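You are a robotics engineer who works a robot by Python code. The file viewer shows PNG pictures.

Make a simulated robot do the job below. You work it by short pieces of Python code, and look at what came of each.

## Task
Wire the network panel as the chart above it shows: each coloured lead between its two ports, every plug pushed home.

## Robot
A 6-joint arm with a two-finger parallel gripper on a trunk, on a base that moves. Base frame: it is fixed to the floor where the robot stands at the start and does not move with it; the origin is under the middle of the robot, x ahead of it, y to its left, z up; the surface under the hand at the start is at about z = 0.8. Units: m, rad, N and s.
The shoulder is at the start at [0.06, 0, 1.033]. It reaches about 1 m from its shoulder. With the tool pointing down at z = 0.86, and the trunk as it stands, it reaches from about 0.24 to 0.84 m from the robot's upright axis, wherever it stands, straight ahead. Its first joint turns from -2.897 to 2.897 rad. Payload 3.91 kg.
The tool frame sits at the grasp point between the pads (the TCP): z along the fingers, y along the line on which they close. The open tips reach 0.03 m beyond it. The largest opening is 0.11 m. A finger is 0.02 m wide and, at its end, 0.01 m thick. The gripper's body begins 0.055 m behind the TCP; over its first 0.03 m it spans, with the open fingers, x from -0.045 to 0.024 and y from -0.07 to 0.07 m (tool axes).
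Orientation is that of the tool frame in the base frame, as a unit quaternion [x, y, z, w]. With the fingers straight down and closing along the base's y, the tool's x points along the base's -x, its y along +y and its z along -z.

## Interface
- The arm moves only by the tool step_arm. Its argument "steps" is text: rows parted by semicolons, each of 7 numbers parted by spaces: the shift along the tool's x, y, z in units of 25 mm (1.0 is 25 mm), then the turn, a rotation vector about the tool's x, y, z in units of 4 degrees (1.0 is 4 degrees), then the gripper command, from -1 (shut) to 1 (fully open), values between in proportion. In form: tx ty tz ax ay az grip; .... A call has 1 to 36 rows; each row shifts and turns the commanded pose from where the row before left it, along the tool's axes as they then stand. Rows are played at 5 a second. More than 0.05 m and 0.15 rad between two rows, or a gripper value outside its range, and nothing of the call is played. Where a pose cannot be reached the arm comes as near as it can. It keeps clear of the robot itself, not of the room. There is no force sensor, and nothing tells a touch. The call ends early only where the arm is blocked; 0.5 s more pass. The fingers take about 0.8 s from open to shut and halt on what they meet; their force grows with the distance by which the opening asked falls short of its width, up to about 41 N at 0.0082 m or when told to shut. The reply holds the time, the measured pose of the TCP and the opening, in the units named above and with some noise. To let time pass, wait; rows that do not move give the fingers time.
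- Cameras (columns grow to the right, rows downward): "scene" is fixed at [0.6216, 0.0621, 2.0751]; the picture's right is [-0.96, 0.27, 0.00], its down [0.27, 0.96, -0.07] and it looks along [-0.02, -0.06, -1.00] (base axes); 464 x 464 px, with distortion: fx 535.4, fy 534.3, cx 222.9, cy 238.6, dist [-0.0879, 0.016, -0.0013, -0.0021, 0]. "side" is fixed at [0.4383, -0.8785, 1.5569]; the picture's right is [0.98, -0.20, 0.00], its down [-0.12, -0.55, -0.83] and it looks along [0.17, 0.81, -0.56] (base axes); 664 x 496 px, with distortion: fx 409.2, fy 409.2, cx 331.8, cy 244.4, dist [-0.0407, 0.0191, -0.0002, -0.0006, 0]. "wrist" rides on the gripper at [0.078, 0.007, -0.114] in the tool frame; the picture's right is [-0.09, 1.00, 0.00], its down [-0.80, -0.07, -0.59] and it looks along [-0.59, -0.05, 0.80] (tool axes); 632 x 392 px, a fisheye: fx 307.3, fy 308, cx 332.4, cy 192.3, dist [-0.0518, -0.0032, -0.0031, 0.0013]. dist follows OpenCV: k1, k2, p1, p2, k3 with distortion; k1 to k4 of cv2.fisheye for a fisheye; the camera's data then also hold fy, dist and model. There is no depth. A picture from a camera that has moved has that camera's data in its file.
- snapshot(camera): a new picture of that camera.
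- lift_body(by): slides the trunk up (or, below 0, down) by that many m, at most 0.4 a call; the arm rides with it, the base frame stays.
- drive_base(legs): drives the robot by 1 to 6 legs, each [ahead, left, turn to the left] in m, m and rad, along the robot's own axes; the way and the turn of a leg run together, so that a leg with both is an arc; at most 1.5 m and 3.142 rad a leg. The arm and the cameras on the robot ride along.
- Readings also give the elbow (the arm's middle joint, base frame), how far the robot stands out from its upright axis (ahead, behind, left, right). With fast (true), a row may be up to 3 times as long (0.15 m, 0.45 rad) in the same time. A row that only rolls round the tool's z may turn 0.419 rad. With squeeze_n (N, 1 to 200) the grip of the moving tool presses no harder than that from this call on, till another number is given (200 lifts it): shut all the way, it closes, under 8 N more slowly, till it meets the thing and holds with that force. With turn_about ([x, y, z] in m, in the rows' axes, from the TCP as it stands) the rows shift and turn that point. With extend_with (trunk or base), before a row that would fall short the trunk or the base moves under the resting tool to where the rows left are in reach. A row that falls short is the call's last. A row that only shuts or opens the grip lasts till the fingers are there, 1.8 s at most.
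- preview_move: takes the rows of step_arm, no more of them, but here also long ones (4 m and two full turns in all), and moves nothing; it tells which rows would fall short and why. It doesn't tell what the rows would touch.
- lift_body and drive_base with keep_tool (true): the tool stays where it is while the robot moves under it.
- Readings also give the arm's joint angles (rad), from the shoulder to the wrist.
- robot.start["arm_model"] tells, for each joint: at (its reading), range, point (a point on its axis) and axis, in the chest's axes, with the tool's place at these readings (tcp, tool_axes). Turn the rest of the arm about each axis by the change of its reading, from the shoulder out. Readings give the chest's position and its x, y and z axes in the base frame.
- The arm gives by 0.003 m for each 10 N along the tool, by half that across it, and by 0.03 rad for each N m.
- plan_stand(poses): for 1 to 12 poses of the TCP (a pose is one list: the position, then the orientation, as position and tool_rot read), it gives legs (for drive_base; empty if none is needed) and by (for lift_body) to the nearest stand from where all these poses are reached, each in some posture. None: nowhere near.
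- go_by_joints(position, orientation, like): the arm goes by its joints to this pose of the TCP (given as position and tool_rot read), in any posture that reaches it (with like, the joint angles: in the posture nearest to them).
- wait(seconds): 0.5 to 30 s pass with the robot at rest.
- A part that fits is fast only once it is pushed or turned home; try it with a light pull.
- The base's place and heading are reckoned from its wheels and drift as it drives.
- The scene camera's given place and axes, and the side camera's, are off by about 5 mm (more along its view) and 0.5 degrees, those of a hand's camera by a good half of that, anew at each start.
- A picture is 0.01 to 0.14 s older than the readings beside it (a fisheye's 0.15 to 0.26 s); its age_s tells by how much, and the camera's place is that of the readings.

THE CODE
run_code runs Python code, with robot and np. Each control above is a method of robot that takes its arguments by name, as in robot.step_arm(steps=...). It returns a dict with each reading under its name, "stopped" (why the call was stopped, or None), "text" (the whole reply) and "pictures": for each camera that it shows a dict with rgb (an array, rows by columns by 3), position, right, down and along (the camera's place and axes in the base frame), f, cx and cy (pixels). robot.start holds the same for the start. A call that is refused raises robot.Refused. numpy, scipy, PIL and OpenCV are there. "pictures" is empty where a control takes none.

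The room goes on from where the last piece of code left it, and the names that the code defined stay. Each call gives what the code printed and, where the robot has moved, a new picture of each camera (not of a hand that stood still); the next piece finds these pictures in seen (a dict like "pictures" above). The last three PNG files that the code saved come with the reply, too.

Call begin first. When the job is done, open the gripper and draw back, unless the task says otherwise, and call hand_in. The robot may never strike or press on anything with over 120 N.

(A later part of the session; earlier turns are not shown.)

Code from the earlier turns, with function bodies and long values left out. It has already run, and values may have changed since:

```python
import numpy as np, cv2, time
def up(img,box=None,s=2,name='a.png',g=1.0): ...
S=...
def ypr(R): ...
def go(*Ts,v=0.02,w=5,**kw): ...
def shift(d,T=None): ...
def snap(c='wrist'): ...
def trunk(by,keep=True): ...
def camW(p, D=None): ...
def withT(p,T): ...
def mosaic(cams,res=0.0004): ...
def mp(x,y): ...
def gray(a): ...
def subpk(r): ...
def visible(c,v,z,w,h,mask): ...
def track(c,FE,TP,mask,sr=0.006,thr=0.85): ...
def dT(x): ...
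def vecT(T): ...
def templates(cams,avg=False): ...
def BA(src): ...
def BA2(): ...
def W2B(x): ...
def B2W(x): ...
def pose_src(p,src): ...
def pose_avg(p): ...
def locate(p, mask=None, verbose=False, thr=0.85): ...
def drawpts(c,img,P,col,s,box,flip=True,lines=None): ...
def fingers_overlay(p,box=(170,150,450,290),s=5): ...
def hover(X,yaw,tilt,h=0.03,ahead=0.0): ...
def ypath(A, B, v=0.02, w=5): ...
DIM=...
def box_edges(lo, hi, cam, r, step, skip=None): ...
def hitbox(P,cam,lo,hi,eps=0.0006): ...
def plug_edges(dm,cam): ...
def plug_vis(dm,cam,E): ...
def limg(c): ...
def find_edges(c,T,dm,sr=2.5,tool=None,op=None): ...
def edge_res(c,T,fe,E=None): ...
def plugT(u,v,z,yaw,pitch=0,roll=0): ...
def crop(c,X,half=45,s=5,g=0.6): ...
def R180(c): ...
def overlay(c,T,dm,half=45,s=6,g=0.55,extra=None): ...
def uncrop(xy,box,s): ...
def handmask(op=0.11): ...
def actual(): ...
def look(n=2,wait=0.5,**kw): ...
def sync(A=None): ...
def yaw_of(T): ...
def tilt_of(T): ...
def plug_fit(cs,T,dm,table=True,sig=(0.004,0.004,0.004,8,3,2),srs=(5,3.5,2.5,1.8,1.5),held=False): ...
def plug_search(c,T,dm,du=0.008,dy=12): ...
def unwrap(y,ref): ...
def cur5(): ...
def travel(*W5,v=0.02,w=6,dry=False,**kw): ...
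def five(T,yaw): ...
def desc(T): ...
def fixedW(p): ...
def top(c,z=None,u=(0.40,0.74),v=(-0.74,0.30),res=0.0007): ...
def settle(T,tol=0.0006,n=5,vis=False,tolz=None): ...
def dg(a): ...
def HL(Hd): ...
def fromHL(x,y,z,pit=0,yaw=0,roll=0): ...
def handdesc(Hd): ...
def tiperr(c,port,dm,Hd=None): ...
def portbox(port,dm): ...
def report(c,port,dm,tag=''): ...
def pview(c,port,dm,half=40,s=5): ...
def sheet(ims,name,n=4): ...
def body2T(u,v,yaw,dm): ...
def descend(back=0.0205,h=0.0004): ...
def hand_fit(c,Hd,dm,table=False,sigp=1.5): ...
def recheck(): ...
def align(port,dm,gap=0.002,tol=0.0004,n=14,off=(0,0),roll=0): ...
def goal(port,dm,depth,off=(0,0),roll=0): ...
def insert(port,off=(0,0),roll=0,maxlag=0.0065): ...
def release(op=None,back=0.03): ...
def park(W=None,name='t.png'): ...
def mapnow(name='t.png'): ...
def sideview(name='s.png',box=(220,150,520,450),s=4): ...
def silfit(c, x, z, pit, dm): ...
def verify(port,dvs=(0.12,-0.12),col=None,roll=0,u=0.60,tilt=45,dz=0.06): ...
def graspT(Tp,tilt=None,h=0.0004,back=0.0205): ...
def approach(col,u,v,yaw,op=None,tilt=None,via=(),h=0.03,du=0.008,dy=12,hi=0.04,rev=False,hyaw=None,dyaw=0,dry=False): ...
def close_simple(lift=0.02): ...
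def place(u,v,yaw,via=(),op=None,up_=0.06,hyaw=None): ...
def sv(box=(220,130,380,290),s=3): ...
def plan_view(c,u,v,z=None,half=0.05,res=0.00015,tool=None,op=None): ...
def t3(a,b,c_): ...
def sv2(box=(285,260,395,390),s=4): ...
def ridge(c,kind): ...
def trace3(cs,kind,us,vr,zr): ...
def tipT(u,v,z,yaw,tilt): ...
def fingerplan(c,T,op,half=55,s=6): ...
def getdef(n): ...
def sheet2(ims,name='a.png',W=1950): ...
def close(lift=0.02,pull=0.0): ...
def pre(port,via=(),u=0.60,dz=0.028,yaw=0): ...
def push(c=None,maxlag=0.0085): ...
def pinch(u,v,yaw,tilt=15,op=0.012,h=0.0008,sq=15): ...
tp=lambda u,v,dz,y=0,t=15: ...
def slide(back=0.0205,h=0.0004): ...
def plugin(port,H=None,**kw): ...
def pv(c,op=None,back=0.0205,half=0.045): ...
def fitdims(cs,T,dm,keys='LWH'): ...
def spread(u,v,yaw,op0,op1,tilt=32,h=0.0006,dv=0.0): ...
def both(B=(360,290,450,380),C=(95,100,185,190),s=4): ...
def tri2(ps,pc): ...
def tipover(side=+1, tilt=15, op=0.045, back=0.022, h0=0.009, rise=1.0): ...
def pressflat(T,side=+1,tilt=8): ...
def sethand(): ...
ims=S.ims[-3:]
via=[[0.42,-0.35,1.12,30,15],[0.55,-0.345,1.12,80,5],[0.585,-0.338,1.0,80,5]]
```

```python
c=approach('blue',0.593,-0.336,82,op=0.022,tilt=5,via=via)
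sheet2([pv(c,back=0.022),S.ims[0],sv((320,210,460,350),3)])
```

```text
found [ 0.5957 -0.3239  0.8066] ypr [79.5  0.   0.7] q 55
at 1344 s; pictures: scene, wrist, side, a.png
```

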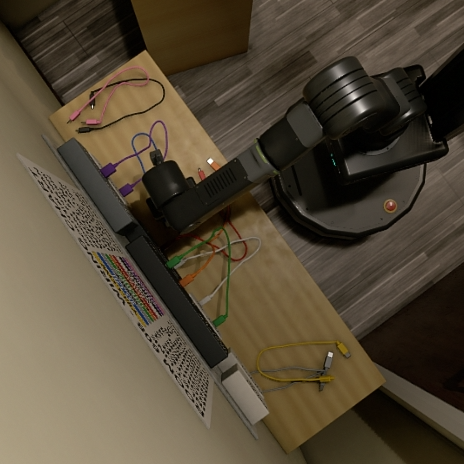

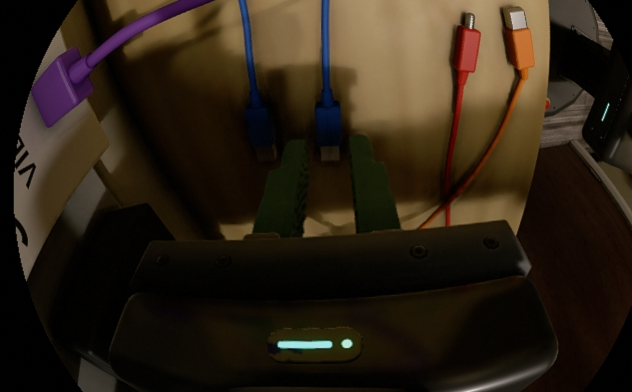

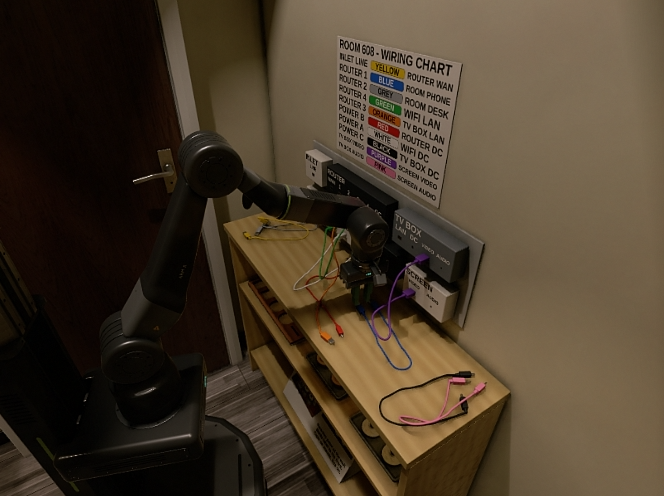

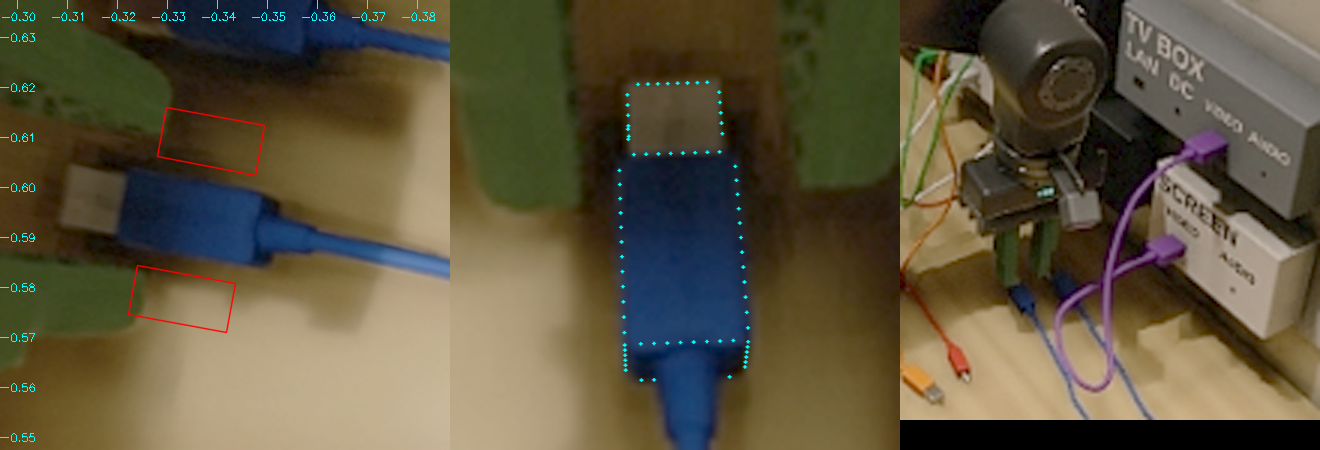

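```python
descend(back=0.023); close_simple(); ims=[]; B=(310,220,440,390)
travel([0.55,-0.32,0.90,80,5],[0.49,-0.29,0.96,80,8],v=0.008); ims.append(sv(B,3))
travel([0.48,-0.27,1.06,75,15],v=0.008); ims.append(sv(B,3))
trunk(0.11); sync()
travel([0.50,-0.27,1.15,70,20],v=0.008); ims.append(sv(B,3))
sheet2(ims)
```

```text
low [ 0.5956 -0.3241  0.8068] ypr [79.6  0.   2. ] q 120
at grasp, err mm [-0.62  0.48 -0.54]
pre [ 0.5956 -0.3242  0.8068] ypr [79.6  0.   2.1] q 51
opening 0.0139
opening 0.0139
trunk t=1361 p [ 0.4755 -0.2656  1.0593] err mm [-4.5  4.4 -0.7] deg [-0.44 -0.2  -0.09] open 0.0135 q [-0.33  0.3   0.    1.57  0.26  1.21 -1.42] chest z 1.0036
at 1364 s; pictures: scene, wrist, side, a.png
```

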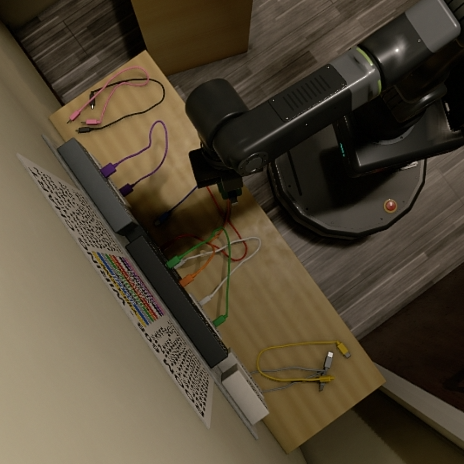

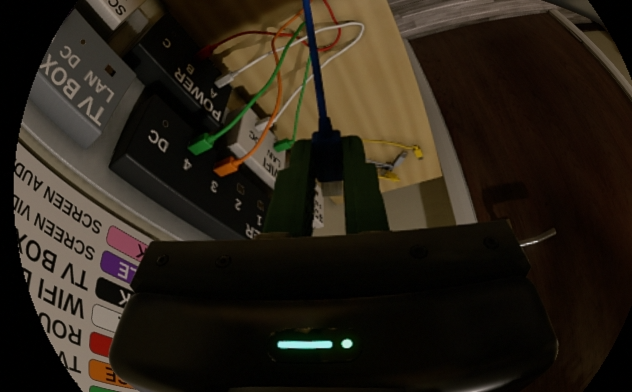

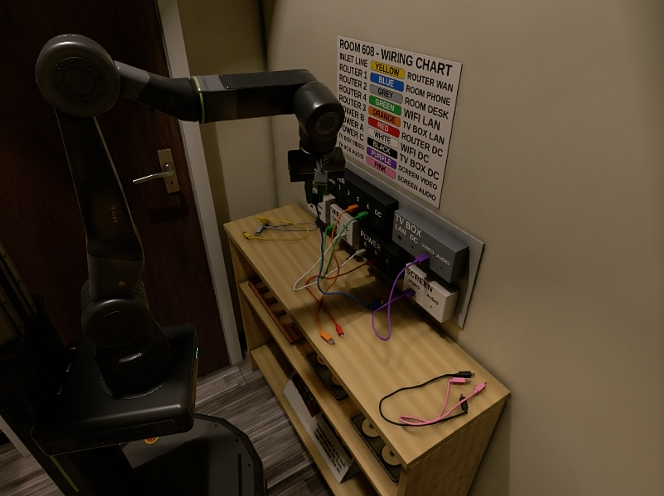

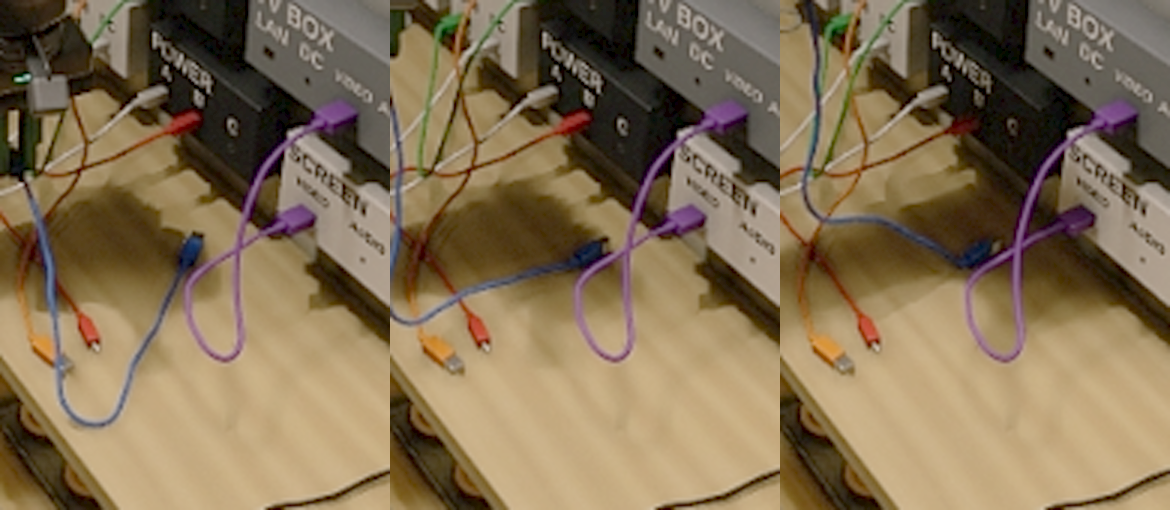

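```python
ims=[]; B=(270,220,420,350)
travel([0.46,-0.22,1.06,70,10],[0.46,-0.12,0.98,60,5],v=0.008); ims.append(sv(B,3))
place(0.535,-0.01,45,op=0.024,up_=0.05); ims.append(sv(B,3))
sheet2(ims)
travel([0.45,-0.03,1.05,20,20]); park()
```

```text
at 1386 s; pictures: scene, wrist, side, a.png, t.png
```

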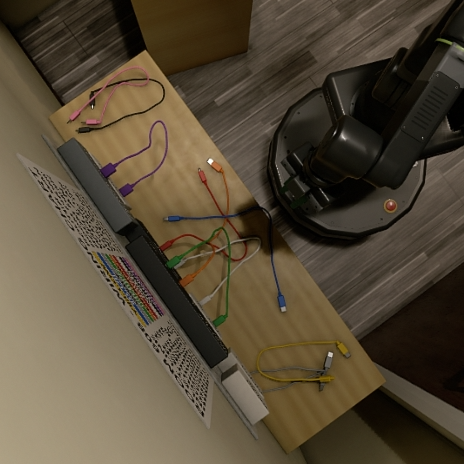

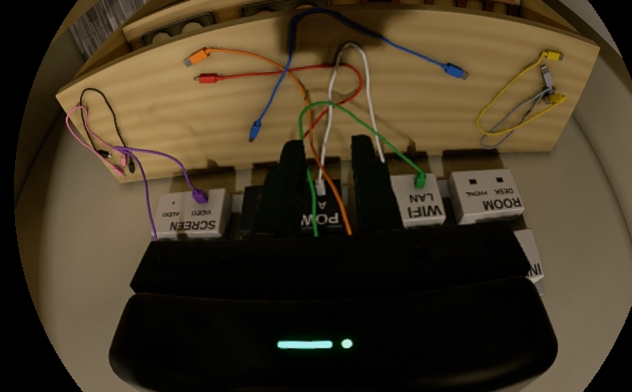

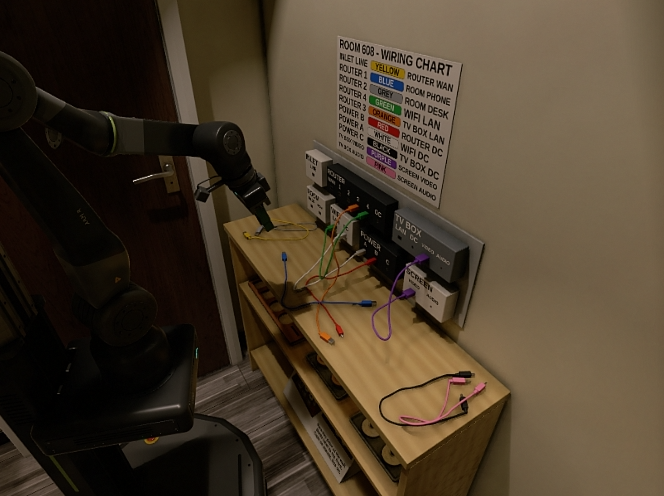

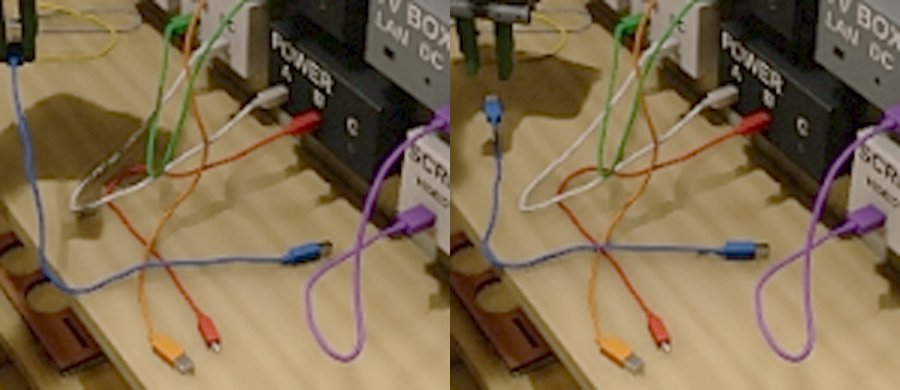

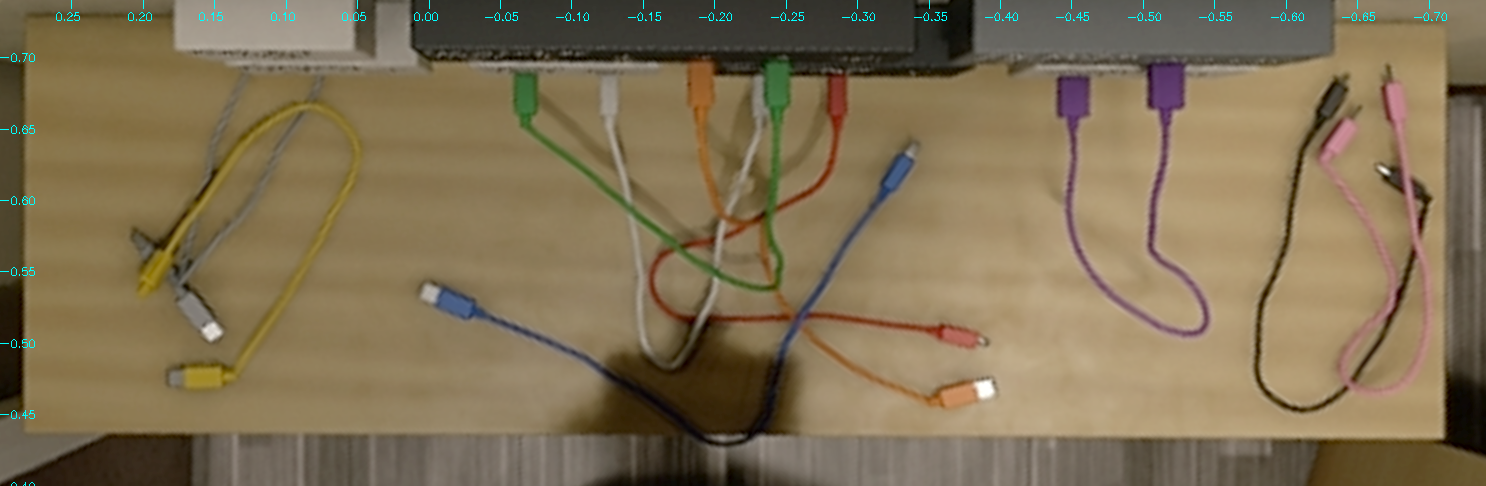

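```python
c=approach('blue',0.527,-0.018,62,op=0.024,via=[[0.44,-0.05,1.03,30,28],[0.49,-0.02,0.97,60,32]])
im=pv(c); descend(); close(); sethand(); sheet2([im]+S.ims[-3:])
```

```text
found [ 0.5306 -0.0075  0.807 ] ypr [66.4 -0.5 -4.1] q 46
low [ 0.5311 -0.0074  0.8067] ypr [66.3 -0.5 -2.1] q 86
at grasp, err mm [0.23 0.51 0.33]
pre [ 0.5315 -0.0055  0.8065] ypr [67.3 -0.9  0. ] q 47
open  [ 0.0296  0.0005 -0.0258] ypr [ 1.1 -0.6  0.2]
shut  [ 0.0293  0.0002 -0.0257] ypr [ 0. -1.  0.] q 37 opening 0.0141
lift  [ 0.0292  0.     -0.0257] ypr [ 0.  -1.1  0. ] q 42 opening 0.0141
use   [ 0.0292  0.0001 -0.0257] ypr [ 0.  -1.1  0. ]
at 1400 s; pictures: scene, wrist, side, a.png
```

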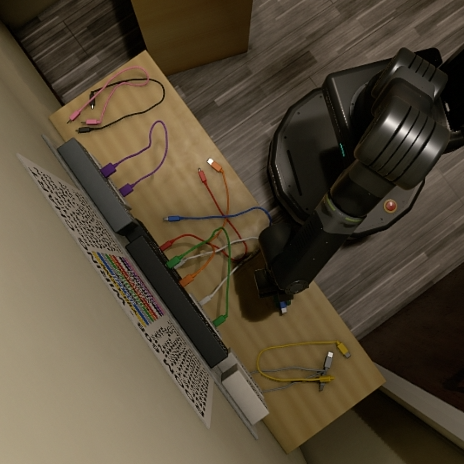

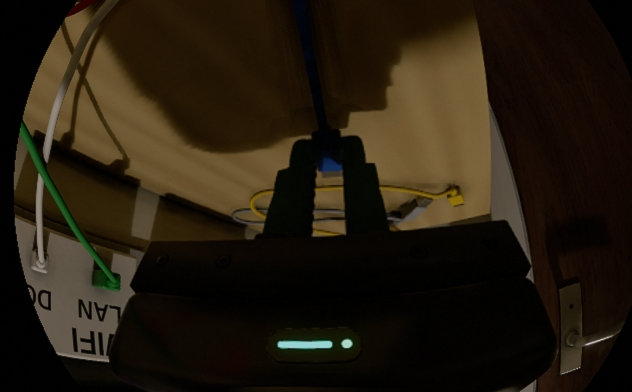

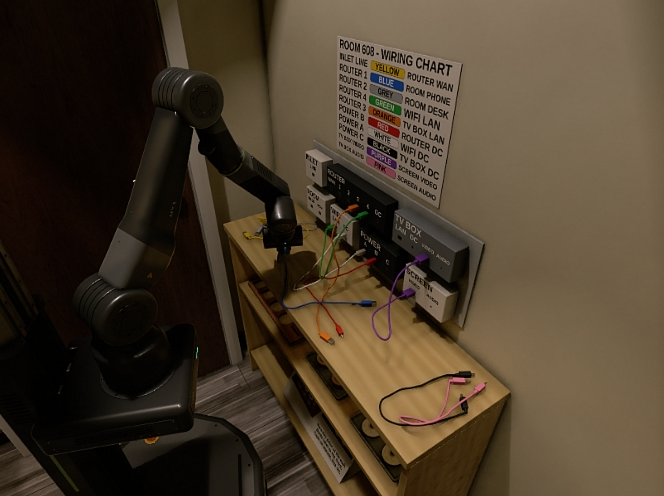

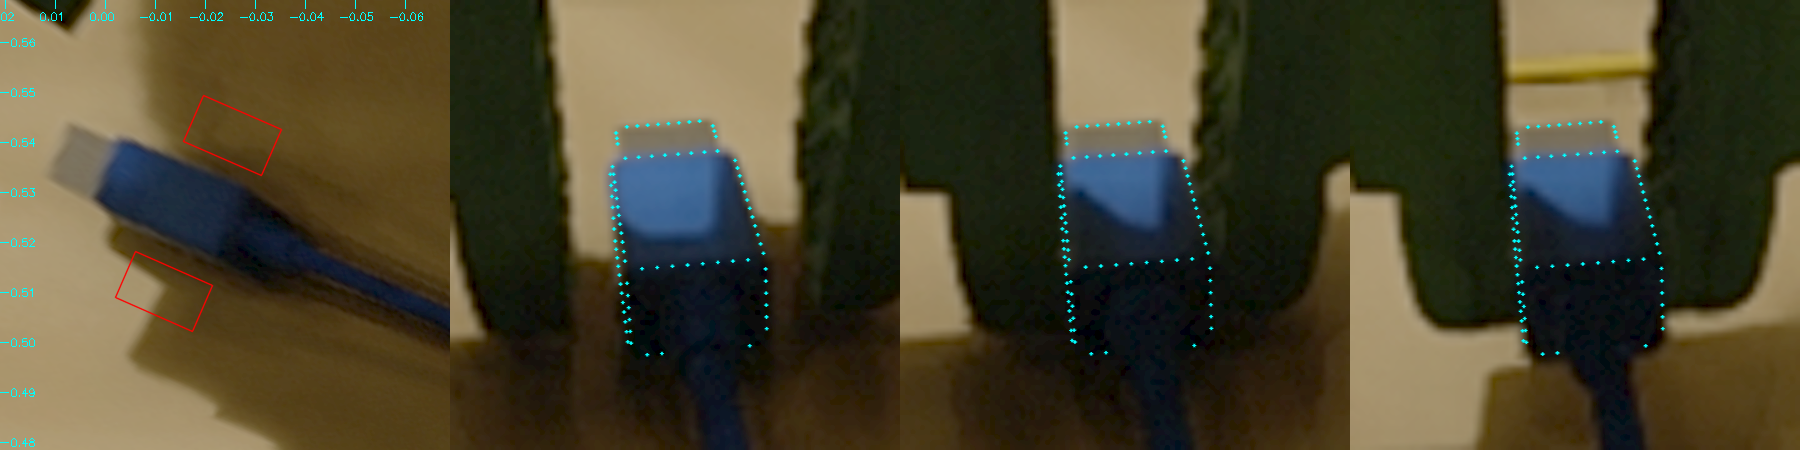

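```python
ims=[]; B=(280,200,420,350)
travel([0.48,-0.05,1.0,55,32],[0.48,-0.18,1.13,35,35],[0.52,-0.29,1.22,20,38],v=0.012); ims.append(sv(B,3))
travel([0.59,-0.33,1.29,10,40],[0.59,-0.34,1.35,10,40],v=0.008); S.r=robot.wait(seconds=0.5); ims.append(sv(B,3))
sheet2(ims)
```

```text
at 1417 s; pictures: scene, wrist, side, a.png
```

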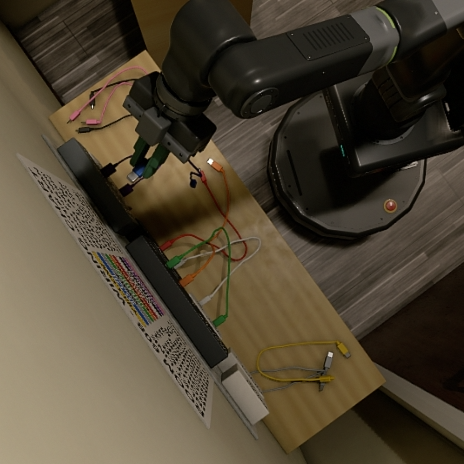

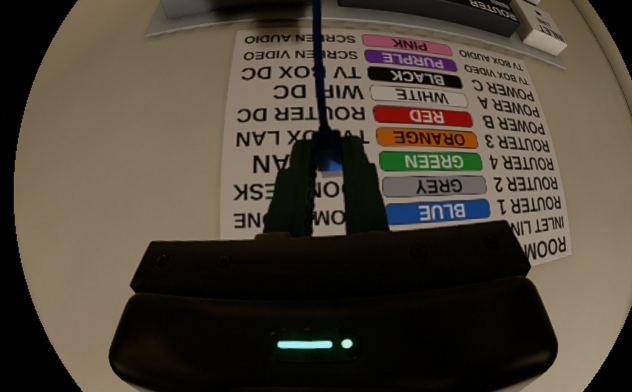

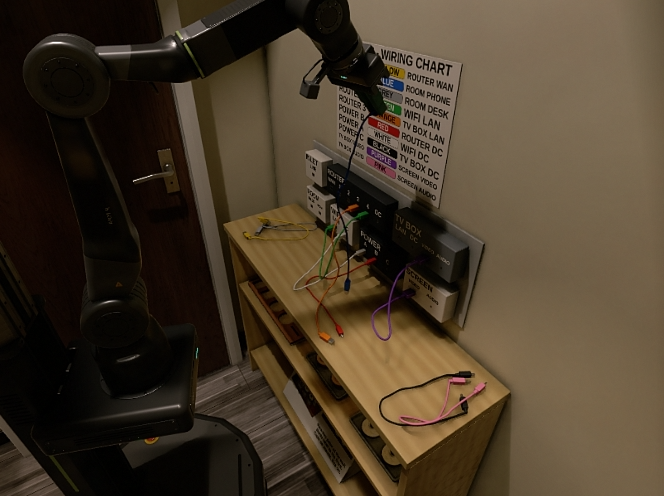

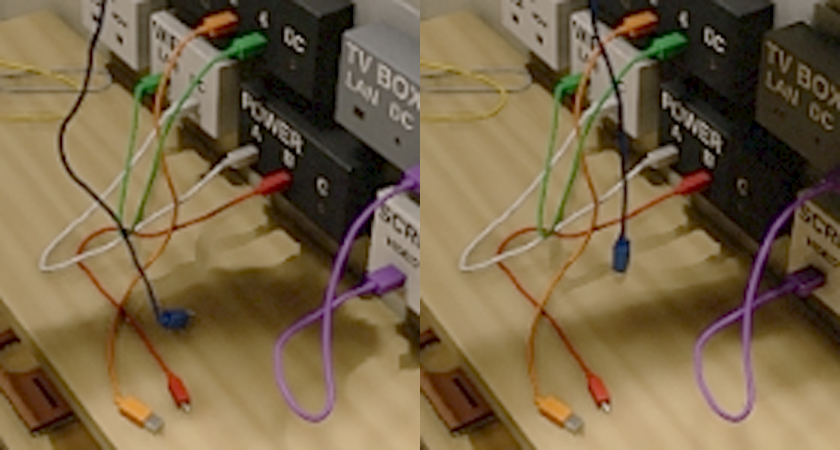

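```python
travel([0.49,-0.34,1.36,10,40],[0.49,-0.03,1.35,10,40],[0.645,0.0,1.32,10,40],v=0.012)
S.r=robot.wait(seconds=2.0)
B=(260,205,340,285); ims=[up(np.mean([snap('side')['rgb'] for i in range(3)],0).astype(np.uint8),B,5,None,0.55)]
travel([0.645,0.0,1.27,10,40],v=0.006); S.r=robot.wait(seconds=0.5); ims.append(sv(B,5))
travel([0.61,-0.005,1.25,10,40],[0.57,-0.015,1.225,10,40],v=0.005); ims.append(sv(B,5))
travel([0.52,-0.04,1.18,10,40],[0.49,-0.09,1.13,5,36],v=0.007); ims.append(sv(B,5))
cm=mapnow('t.png')
ims.append(up(cm['rgb'],(235,270,315,350),5,None,0.6))
sheet2(ims)
```

```text
at 1445 s; pictures: scene, wrist, side, t.png, a.png
```

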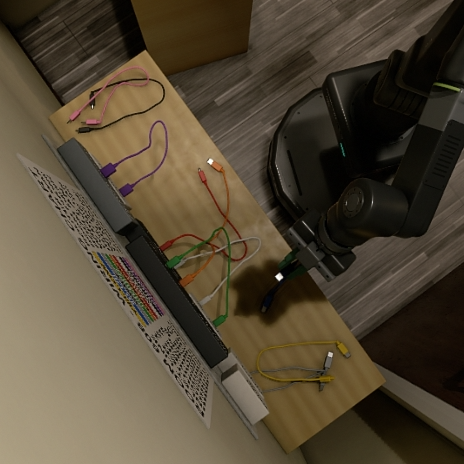

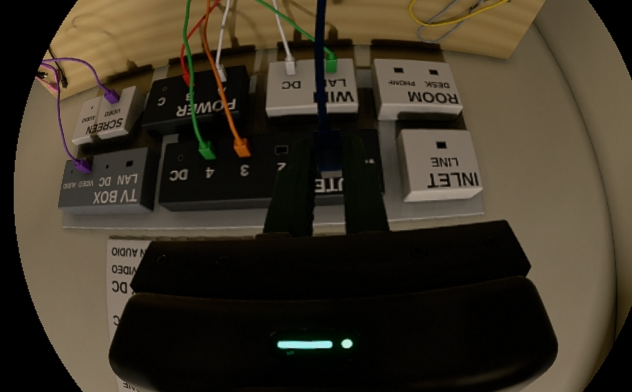

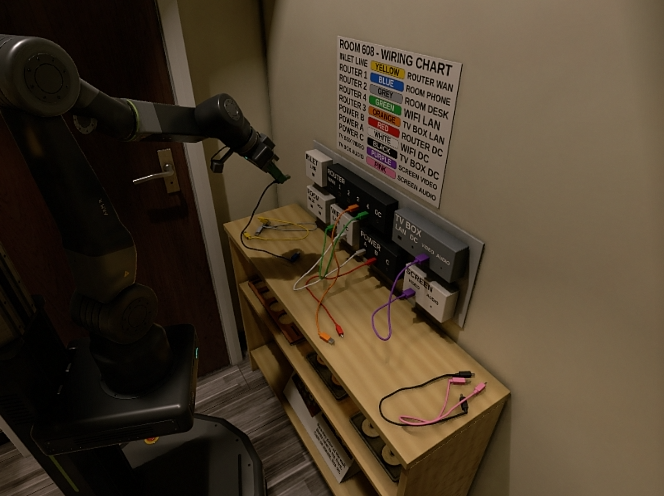

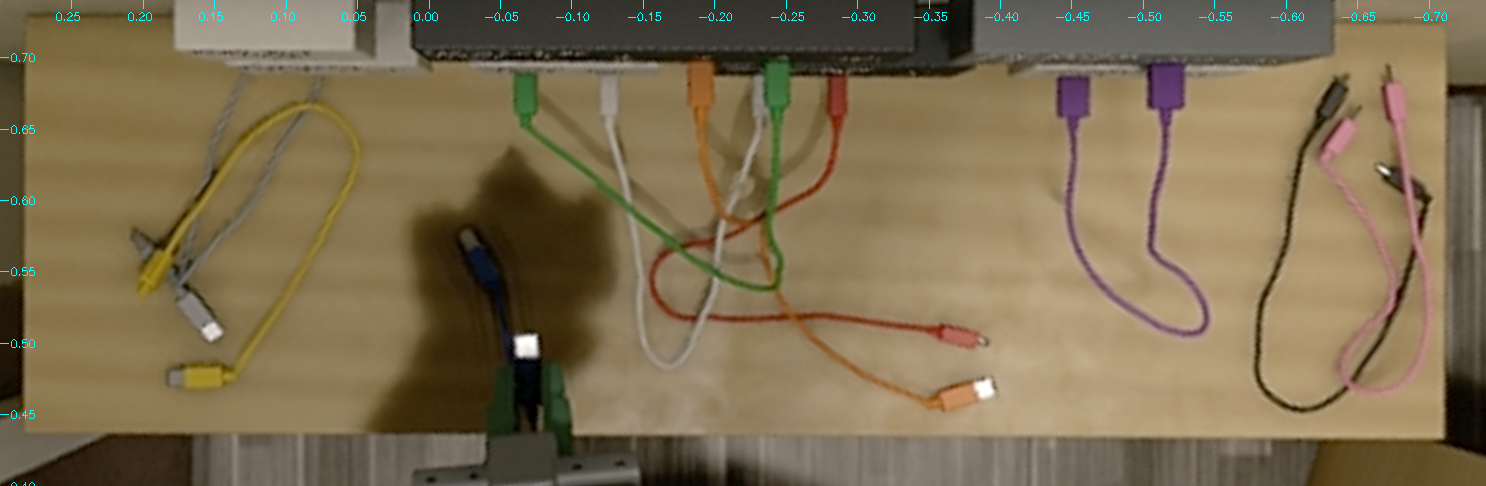

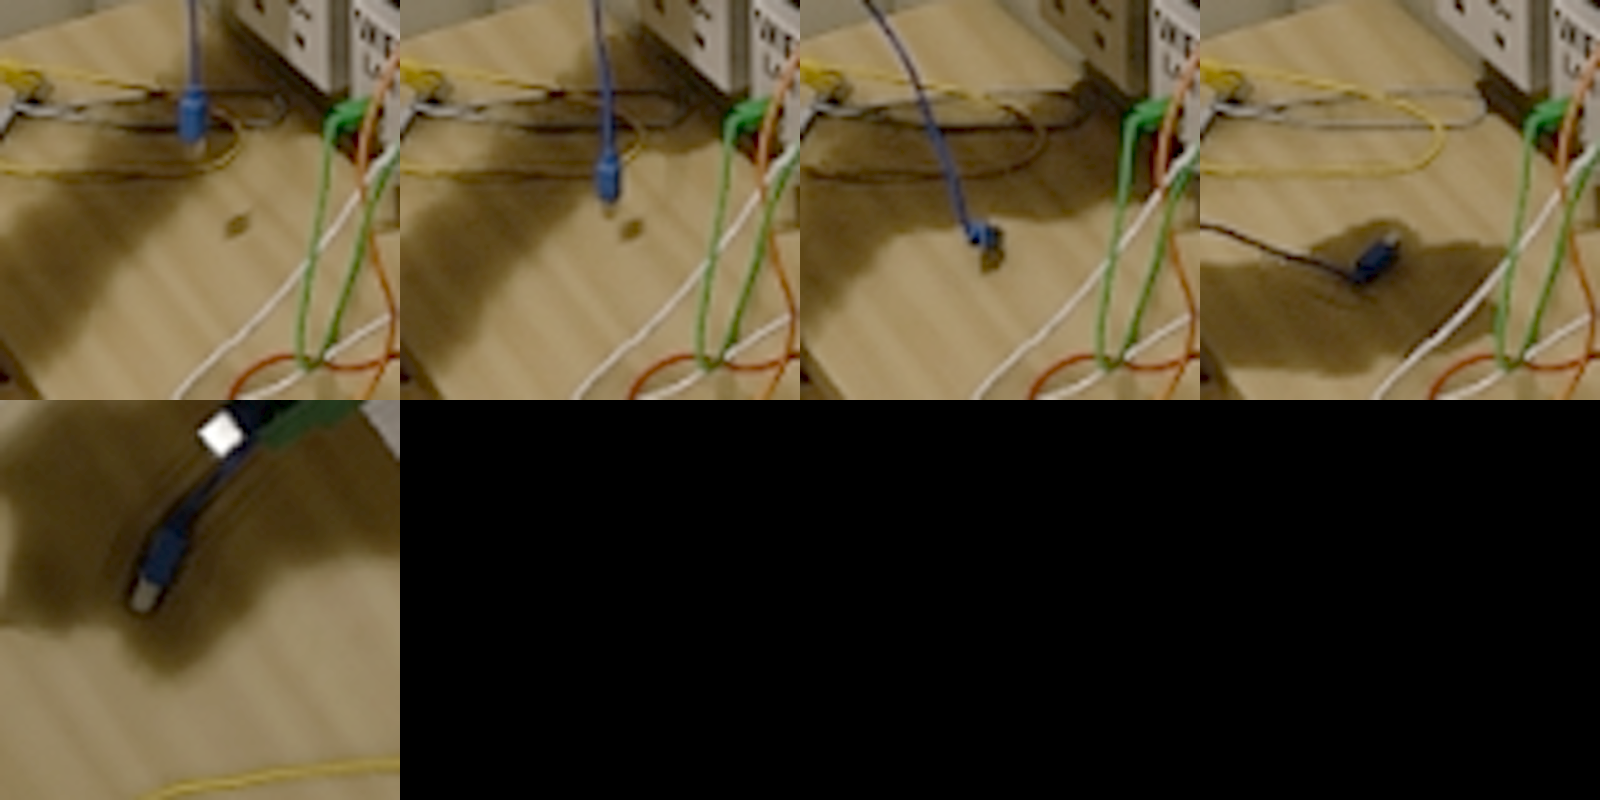

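```python
travel([0.50,-0.08,1.06,0,12],v=0.01); c=look(3)
Tq=plug_search(c,body2T(0.556,-0.038,28,DIM['lan']),DIM['lan'],0.008,12)
ims=[]
for k in ('lan','lans'):
    Tk=Tq.copy(); Tk[2,3]=S.zt+DIM[k]['H']/2
    Tk,qk=plug_fit([c],Tk,DIM[k],sig=(.006,.006,.004,8,2,2),srs=(3,2.5,1.8,1.5)); print(k,desc(Tk),qk); ims.append(overlay(c,Tk,DIM[k],25,8,0.45))
ims.append(crop(c,Tq[:3,3],25,8,0.45)[0]); sheet2(ims)
```

```text
lan [ 0.5666 -0.0336  0.8068] ypr [22.7  0.  -2.2] 43.59929175376892
lans [ 0.5655 -0.0329  0.8084] ypr [28.6  0.  -0.7] 40.771749424934384
at 1447 s; pictures: scene, wrist, side, a.png
```

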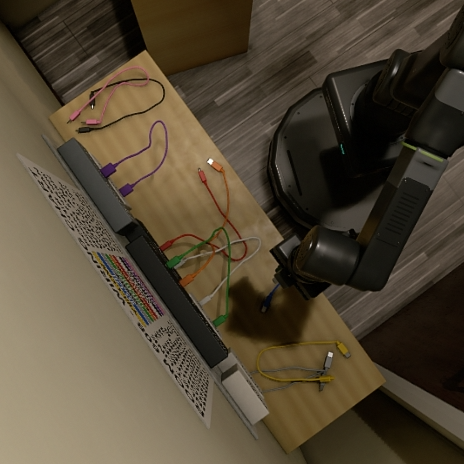

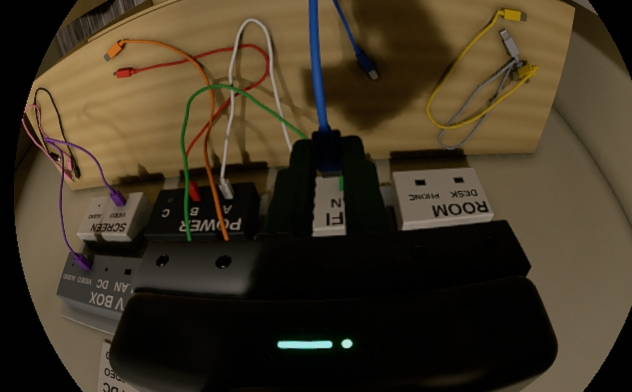

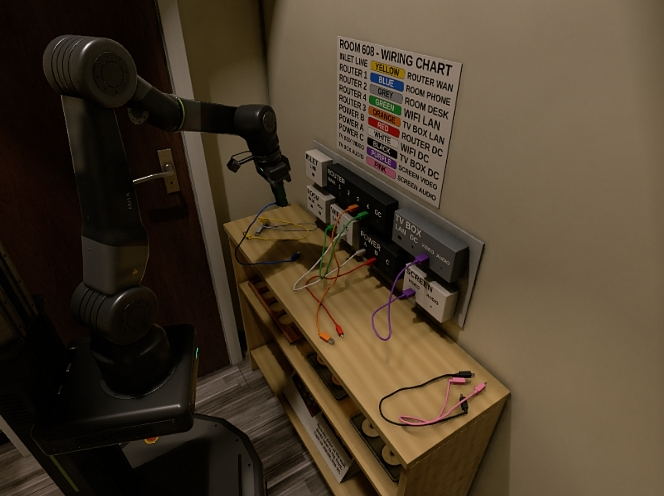

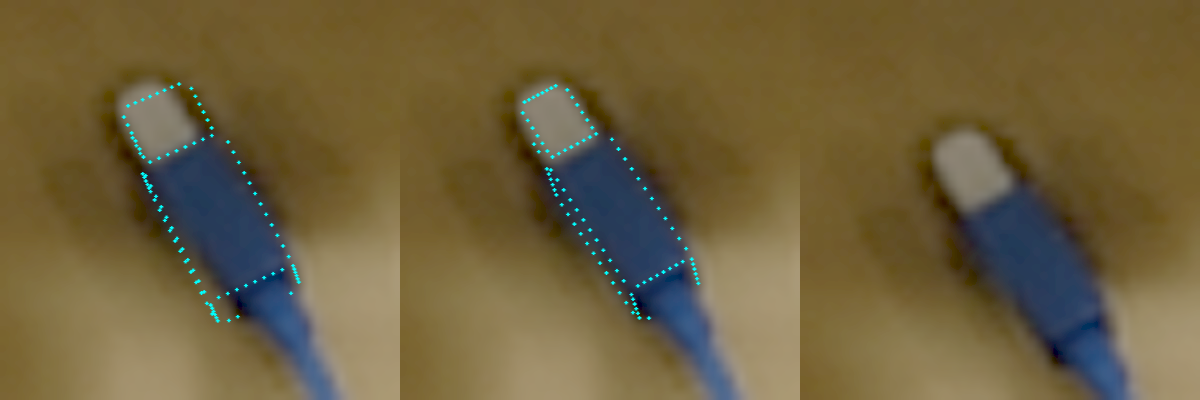

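```python
travel([0.53,-0.06,1.17,10,30],[0.60,-0.01,1.27,30,40],[0.63,0.035,1.32,48,40],v=0.01)
S.r=robot.wait(seconds=2.5)
B=(255,205,335,285); ims=[up(np.mean([snap('side')['rgb'] for i in range(3)],0).astype(np.uint8),B,5,None,0.55)]
travel([0.63,0.035,1.265,48,40],v=0.006); S.r=robot.wait(seconds=0.5); ims.append(sv(B,5))
travel([0.605,0.052,1.24,48,40],[0.57,0.075,1.21,48,40],v=0.005); ims.append(sv(B,5))
travel([0.53,0.085,1.15,35,32],[0.51,0.04,1.07,10,12],v=0.007); ims.append(sv(B,5))
c=look(3); ims.append(plan_view(c,0.56,0.015,z=S.zt+0.01,half=0.06,res=0.00025))
sheet2(ims)
```

```text
at 1471 s; pictures: scene, wrist, side, a.png
```

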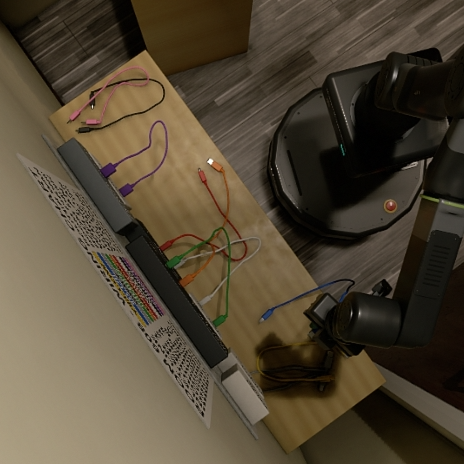

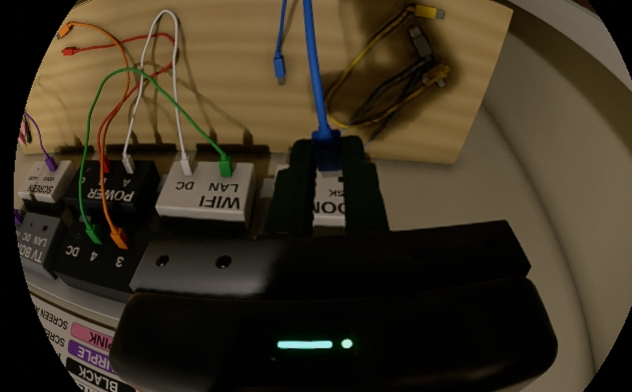

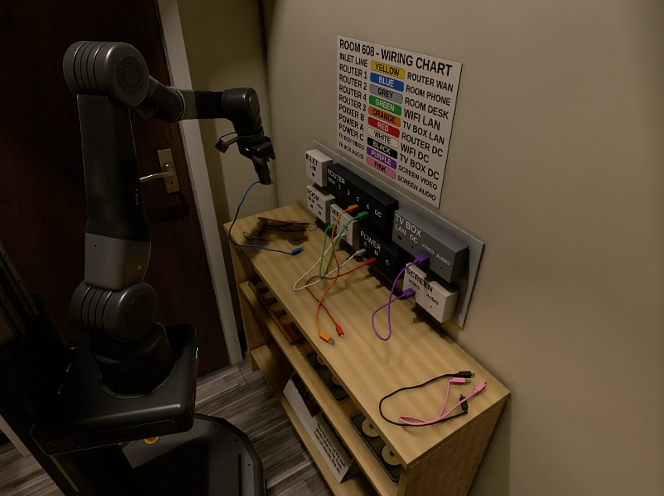

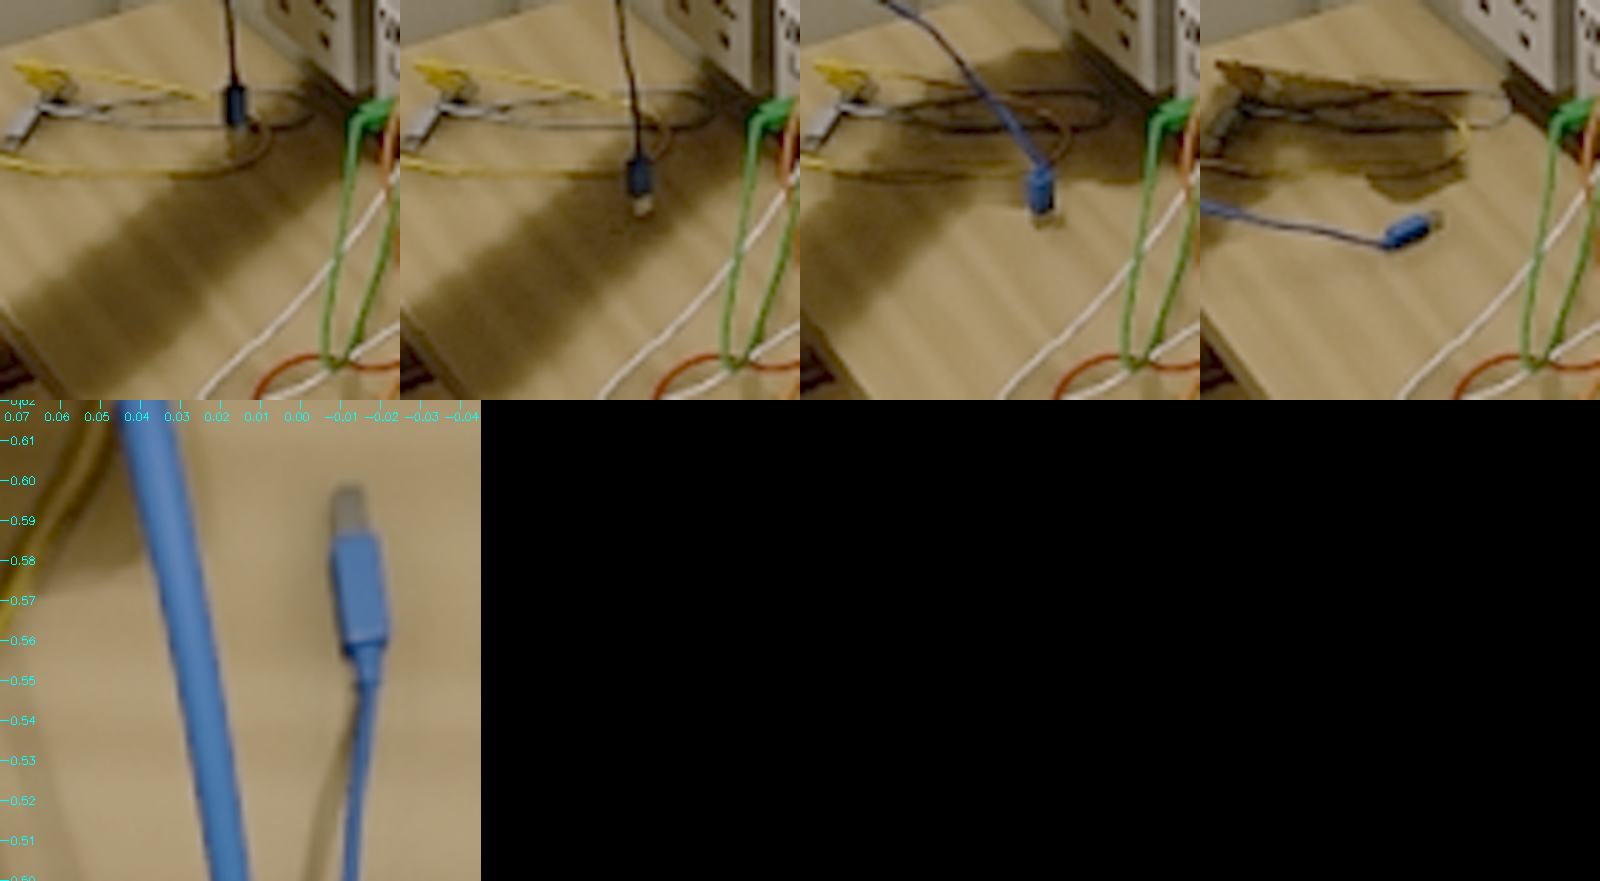

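```python
c,H=pre('R1',via=[[0.53,-0.06,1.07,0,32]]); ims=list(S.ims)
S.ims=[]; ok=plugin('R1',H); sheet2(ims+S.ims)
```

```text
held  [ 0.0292  0.0001 -0.0256] ypr [ 0.   0.1 -0. ] q 49 opening 0.0137
aligned after 1 err mm [-0.88  0.32 -0.27] ypr [ 0.07 -0.22  0.05] n 18 rms 0.08
 tip depth,dv,dz mm [-2.88  0.32 -0.27] ypr [ 0.1 -0.2  0.1] cmd-act [0. 0. 0.] open 0.0137 n 18
 tip depth,dv,dz mm [ 2.37  0.54 -0.55] ypr [ 0.1 -0.4  0.1] cmd-act [-0.97 -0.23  0.12] open 0.0137 n 16
 tip depth,dv,dz mm [ 4.08  0.27 -0.62] ypr [-0.  -0.4  0. ] cmd-act [-0.17 -0.02  0.2 ] open 0.0137 n 16
 tip depth,dv,dz mm [ 6.62  0.28 -0.6 ] ypr [ 0.  -0.4 -0. ] cmd-act [-0.19 -0.02  0.15] open 0.0137 n 16
 tip depth,dv,dz mm [ 7.82  0.19 -0.63] ypr [-0.  -0.4  0. ] cmd-act [1.11 0.05 0.13] open 0.0137 n 16
 tip depth,dv,dz mm [ 8.82  0.12 -0.62] ypr [-0.3 -0.4  0. ] cmd-act [ 2.59 -0.1   0.05] open 0.0137 n 16
 tip depth,dv,dz mm [11.15  0.21 -0.6 ] ypr [-0.4 -0.5 -0. ] cmd-act [ 2.75 -0.19 -0.  ] open 0.0137 n 16
 tip depth,dv,dz mm [13.6   0.22 -0.58] ypr [-0.3 -0.6 -0.1] cmd-act [ 2.74 -0.11 -0.11] open 0.0137 n 16
 tip depth,dv,dz mm [13.66  0.23 -0.6 ] ypr [-0.3 -0.6 -0. ] cmd-act [ 5.15 -0.02 -0.11] open 0.0137 n 16
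SEATED depth 13.66 of 12.4
pull tip depth,dv,dz mm [13.66  0.22 -0.52] ypr [-0.3 -0.1  0.1] cmd-act [-1.06 -0.02  0.3 ] open 0.0137 n 16
push tip depth,dv,dz mm [13.66  0.23 -0.58] ypr [-0.3 -0.5 -0. ] cmd-act [ 4.31 -0.01 -0.23] open 0.0137 n 16
released True
at 1494 s; pictures: scene, wrist, side, a.png
```

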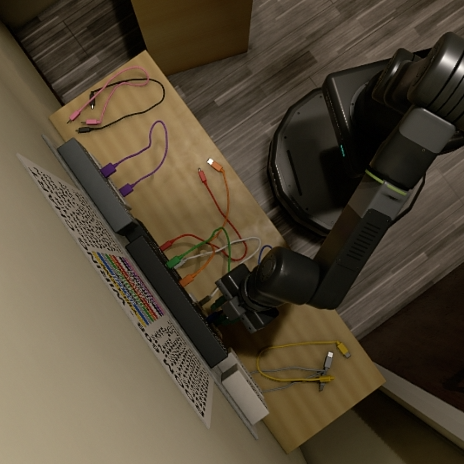

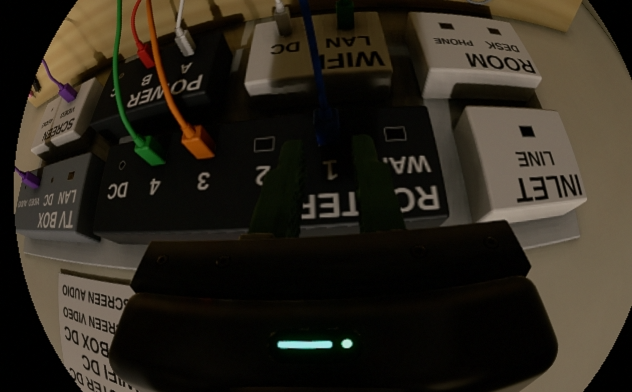

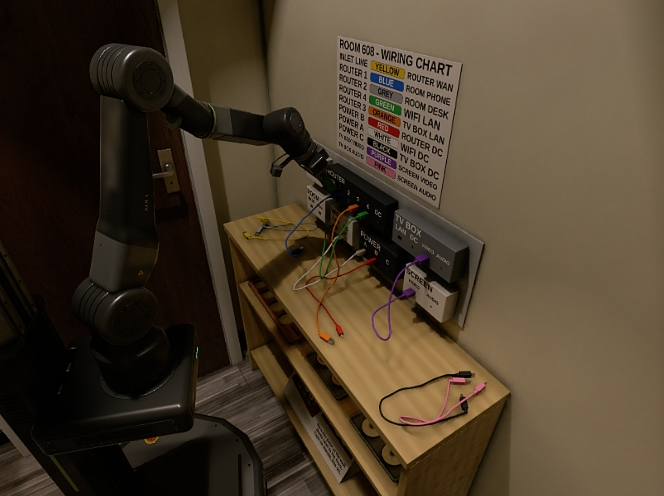

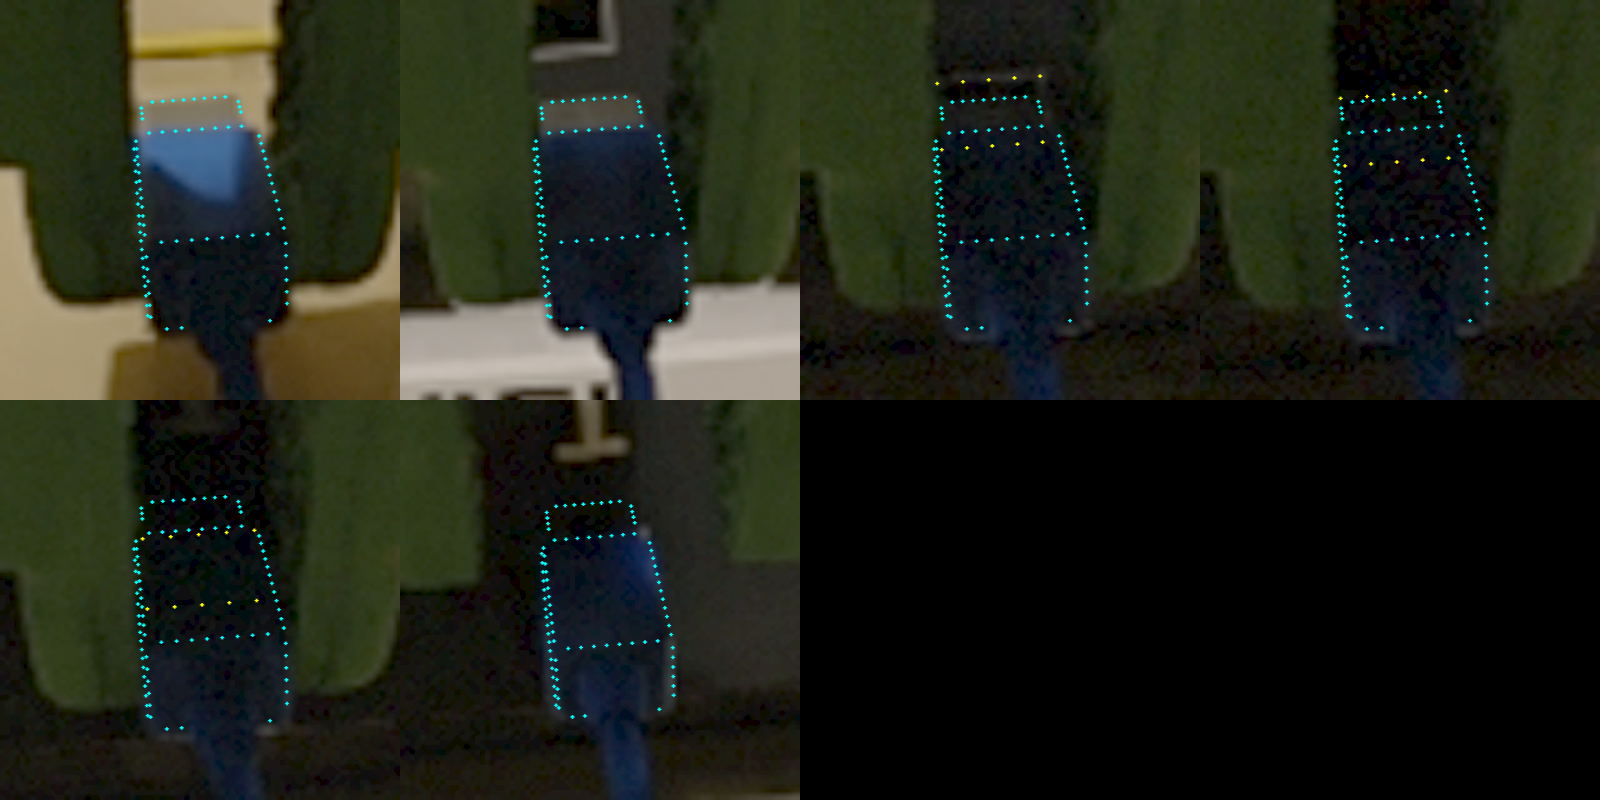

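```python
sync(); go(shift([-0.03,0,0.05])); trunk(-0.11); sync(); travel([0.45,-0.12,1.13,0,25]); park()
sheet2([sv((250,180,370,300),5)])
```

```text
trunk t=1498 p [ 0.6065 -0.0947  1.1194] err mm [ 2.6 -1.7 -0.5] deg [-0.06 -0.03 -0.19] open 0.0249 q [-0.82  0.34  0.    1.21 -0.28  1.08  0.54] chest z 0.8955
at 1503 s; pictures: scene, wrist, side, t.png, a.png
```

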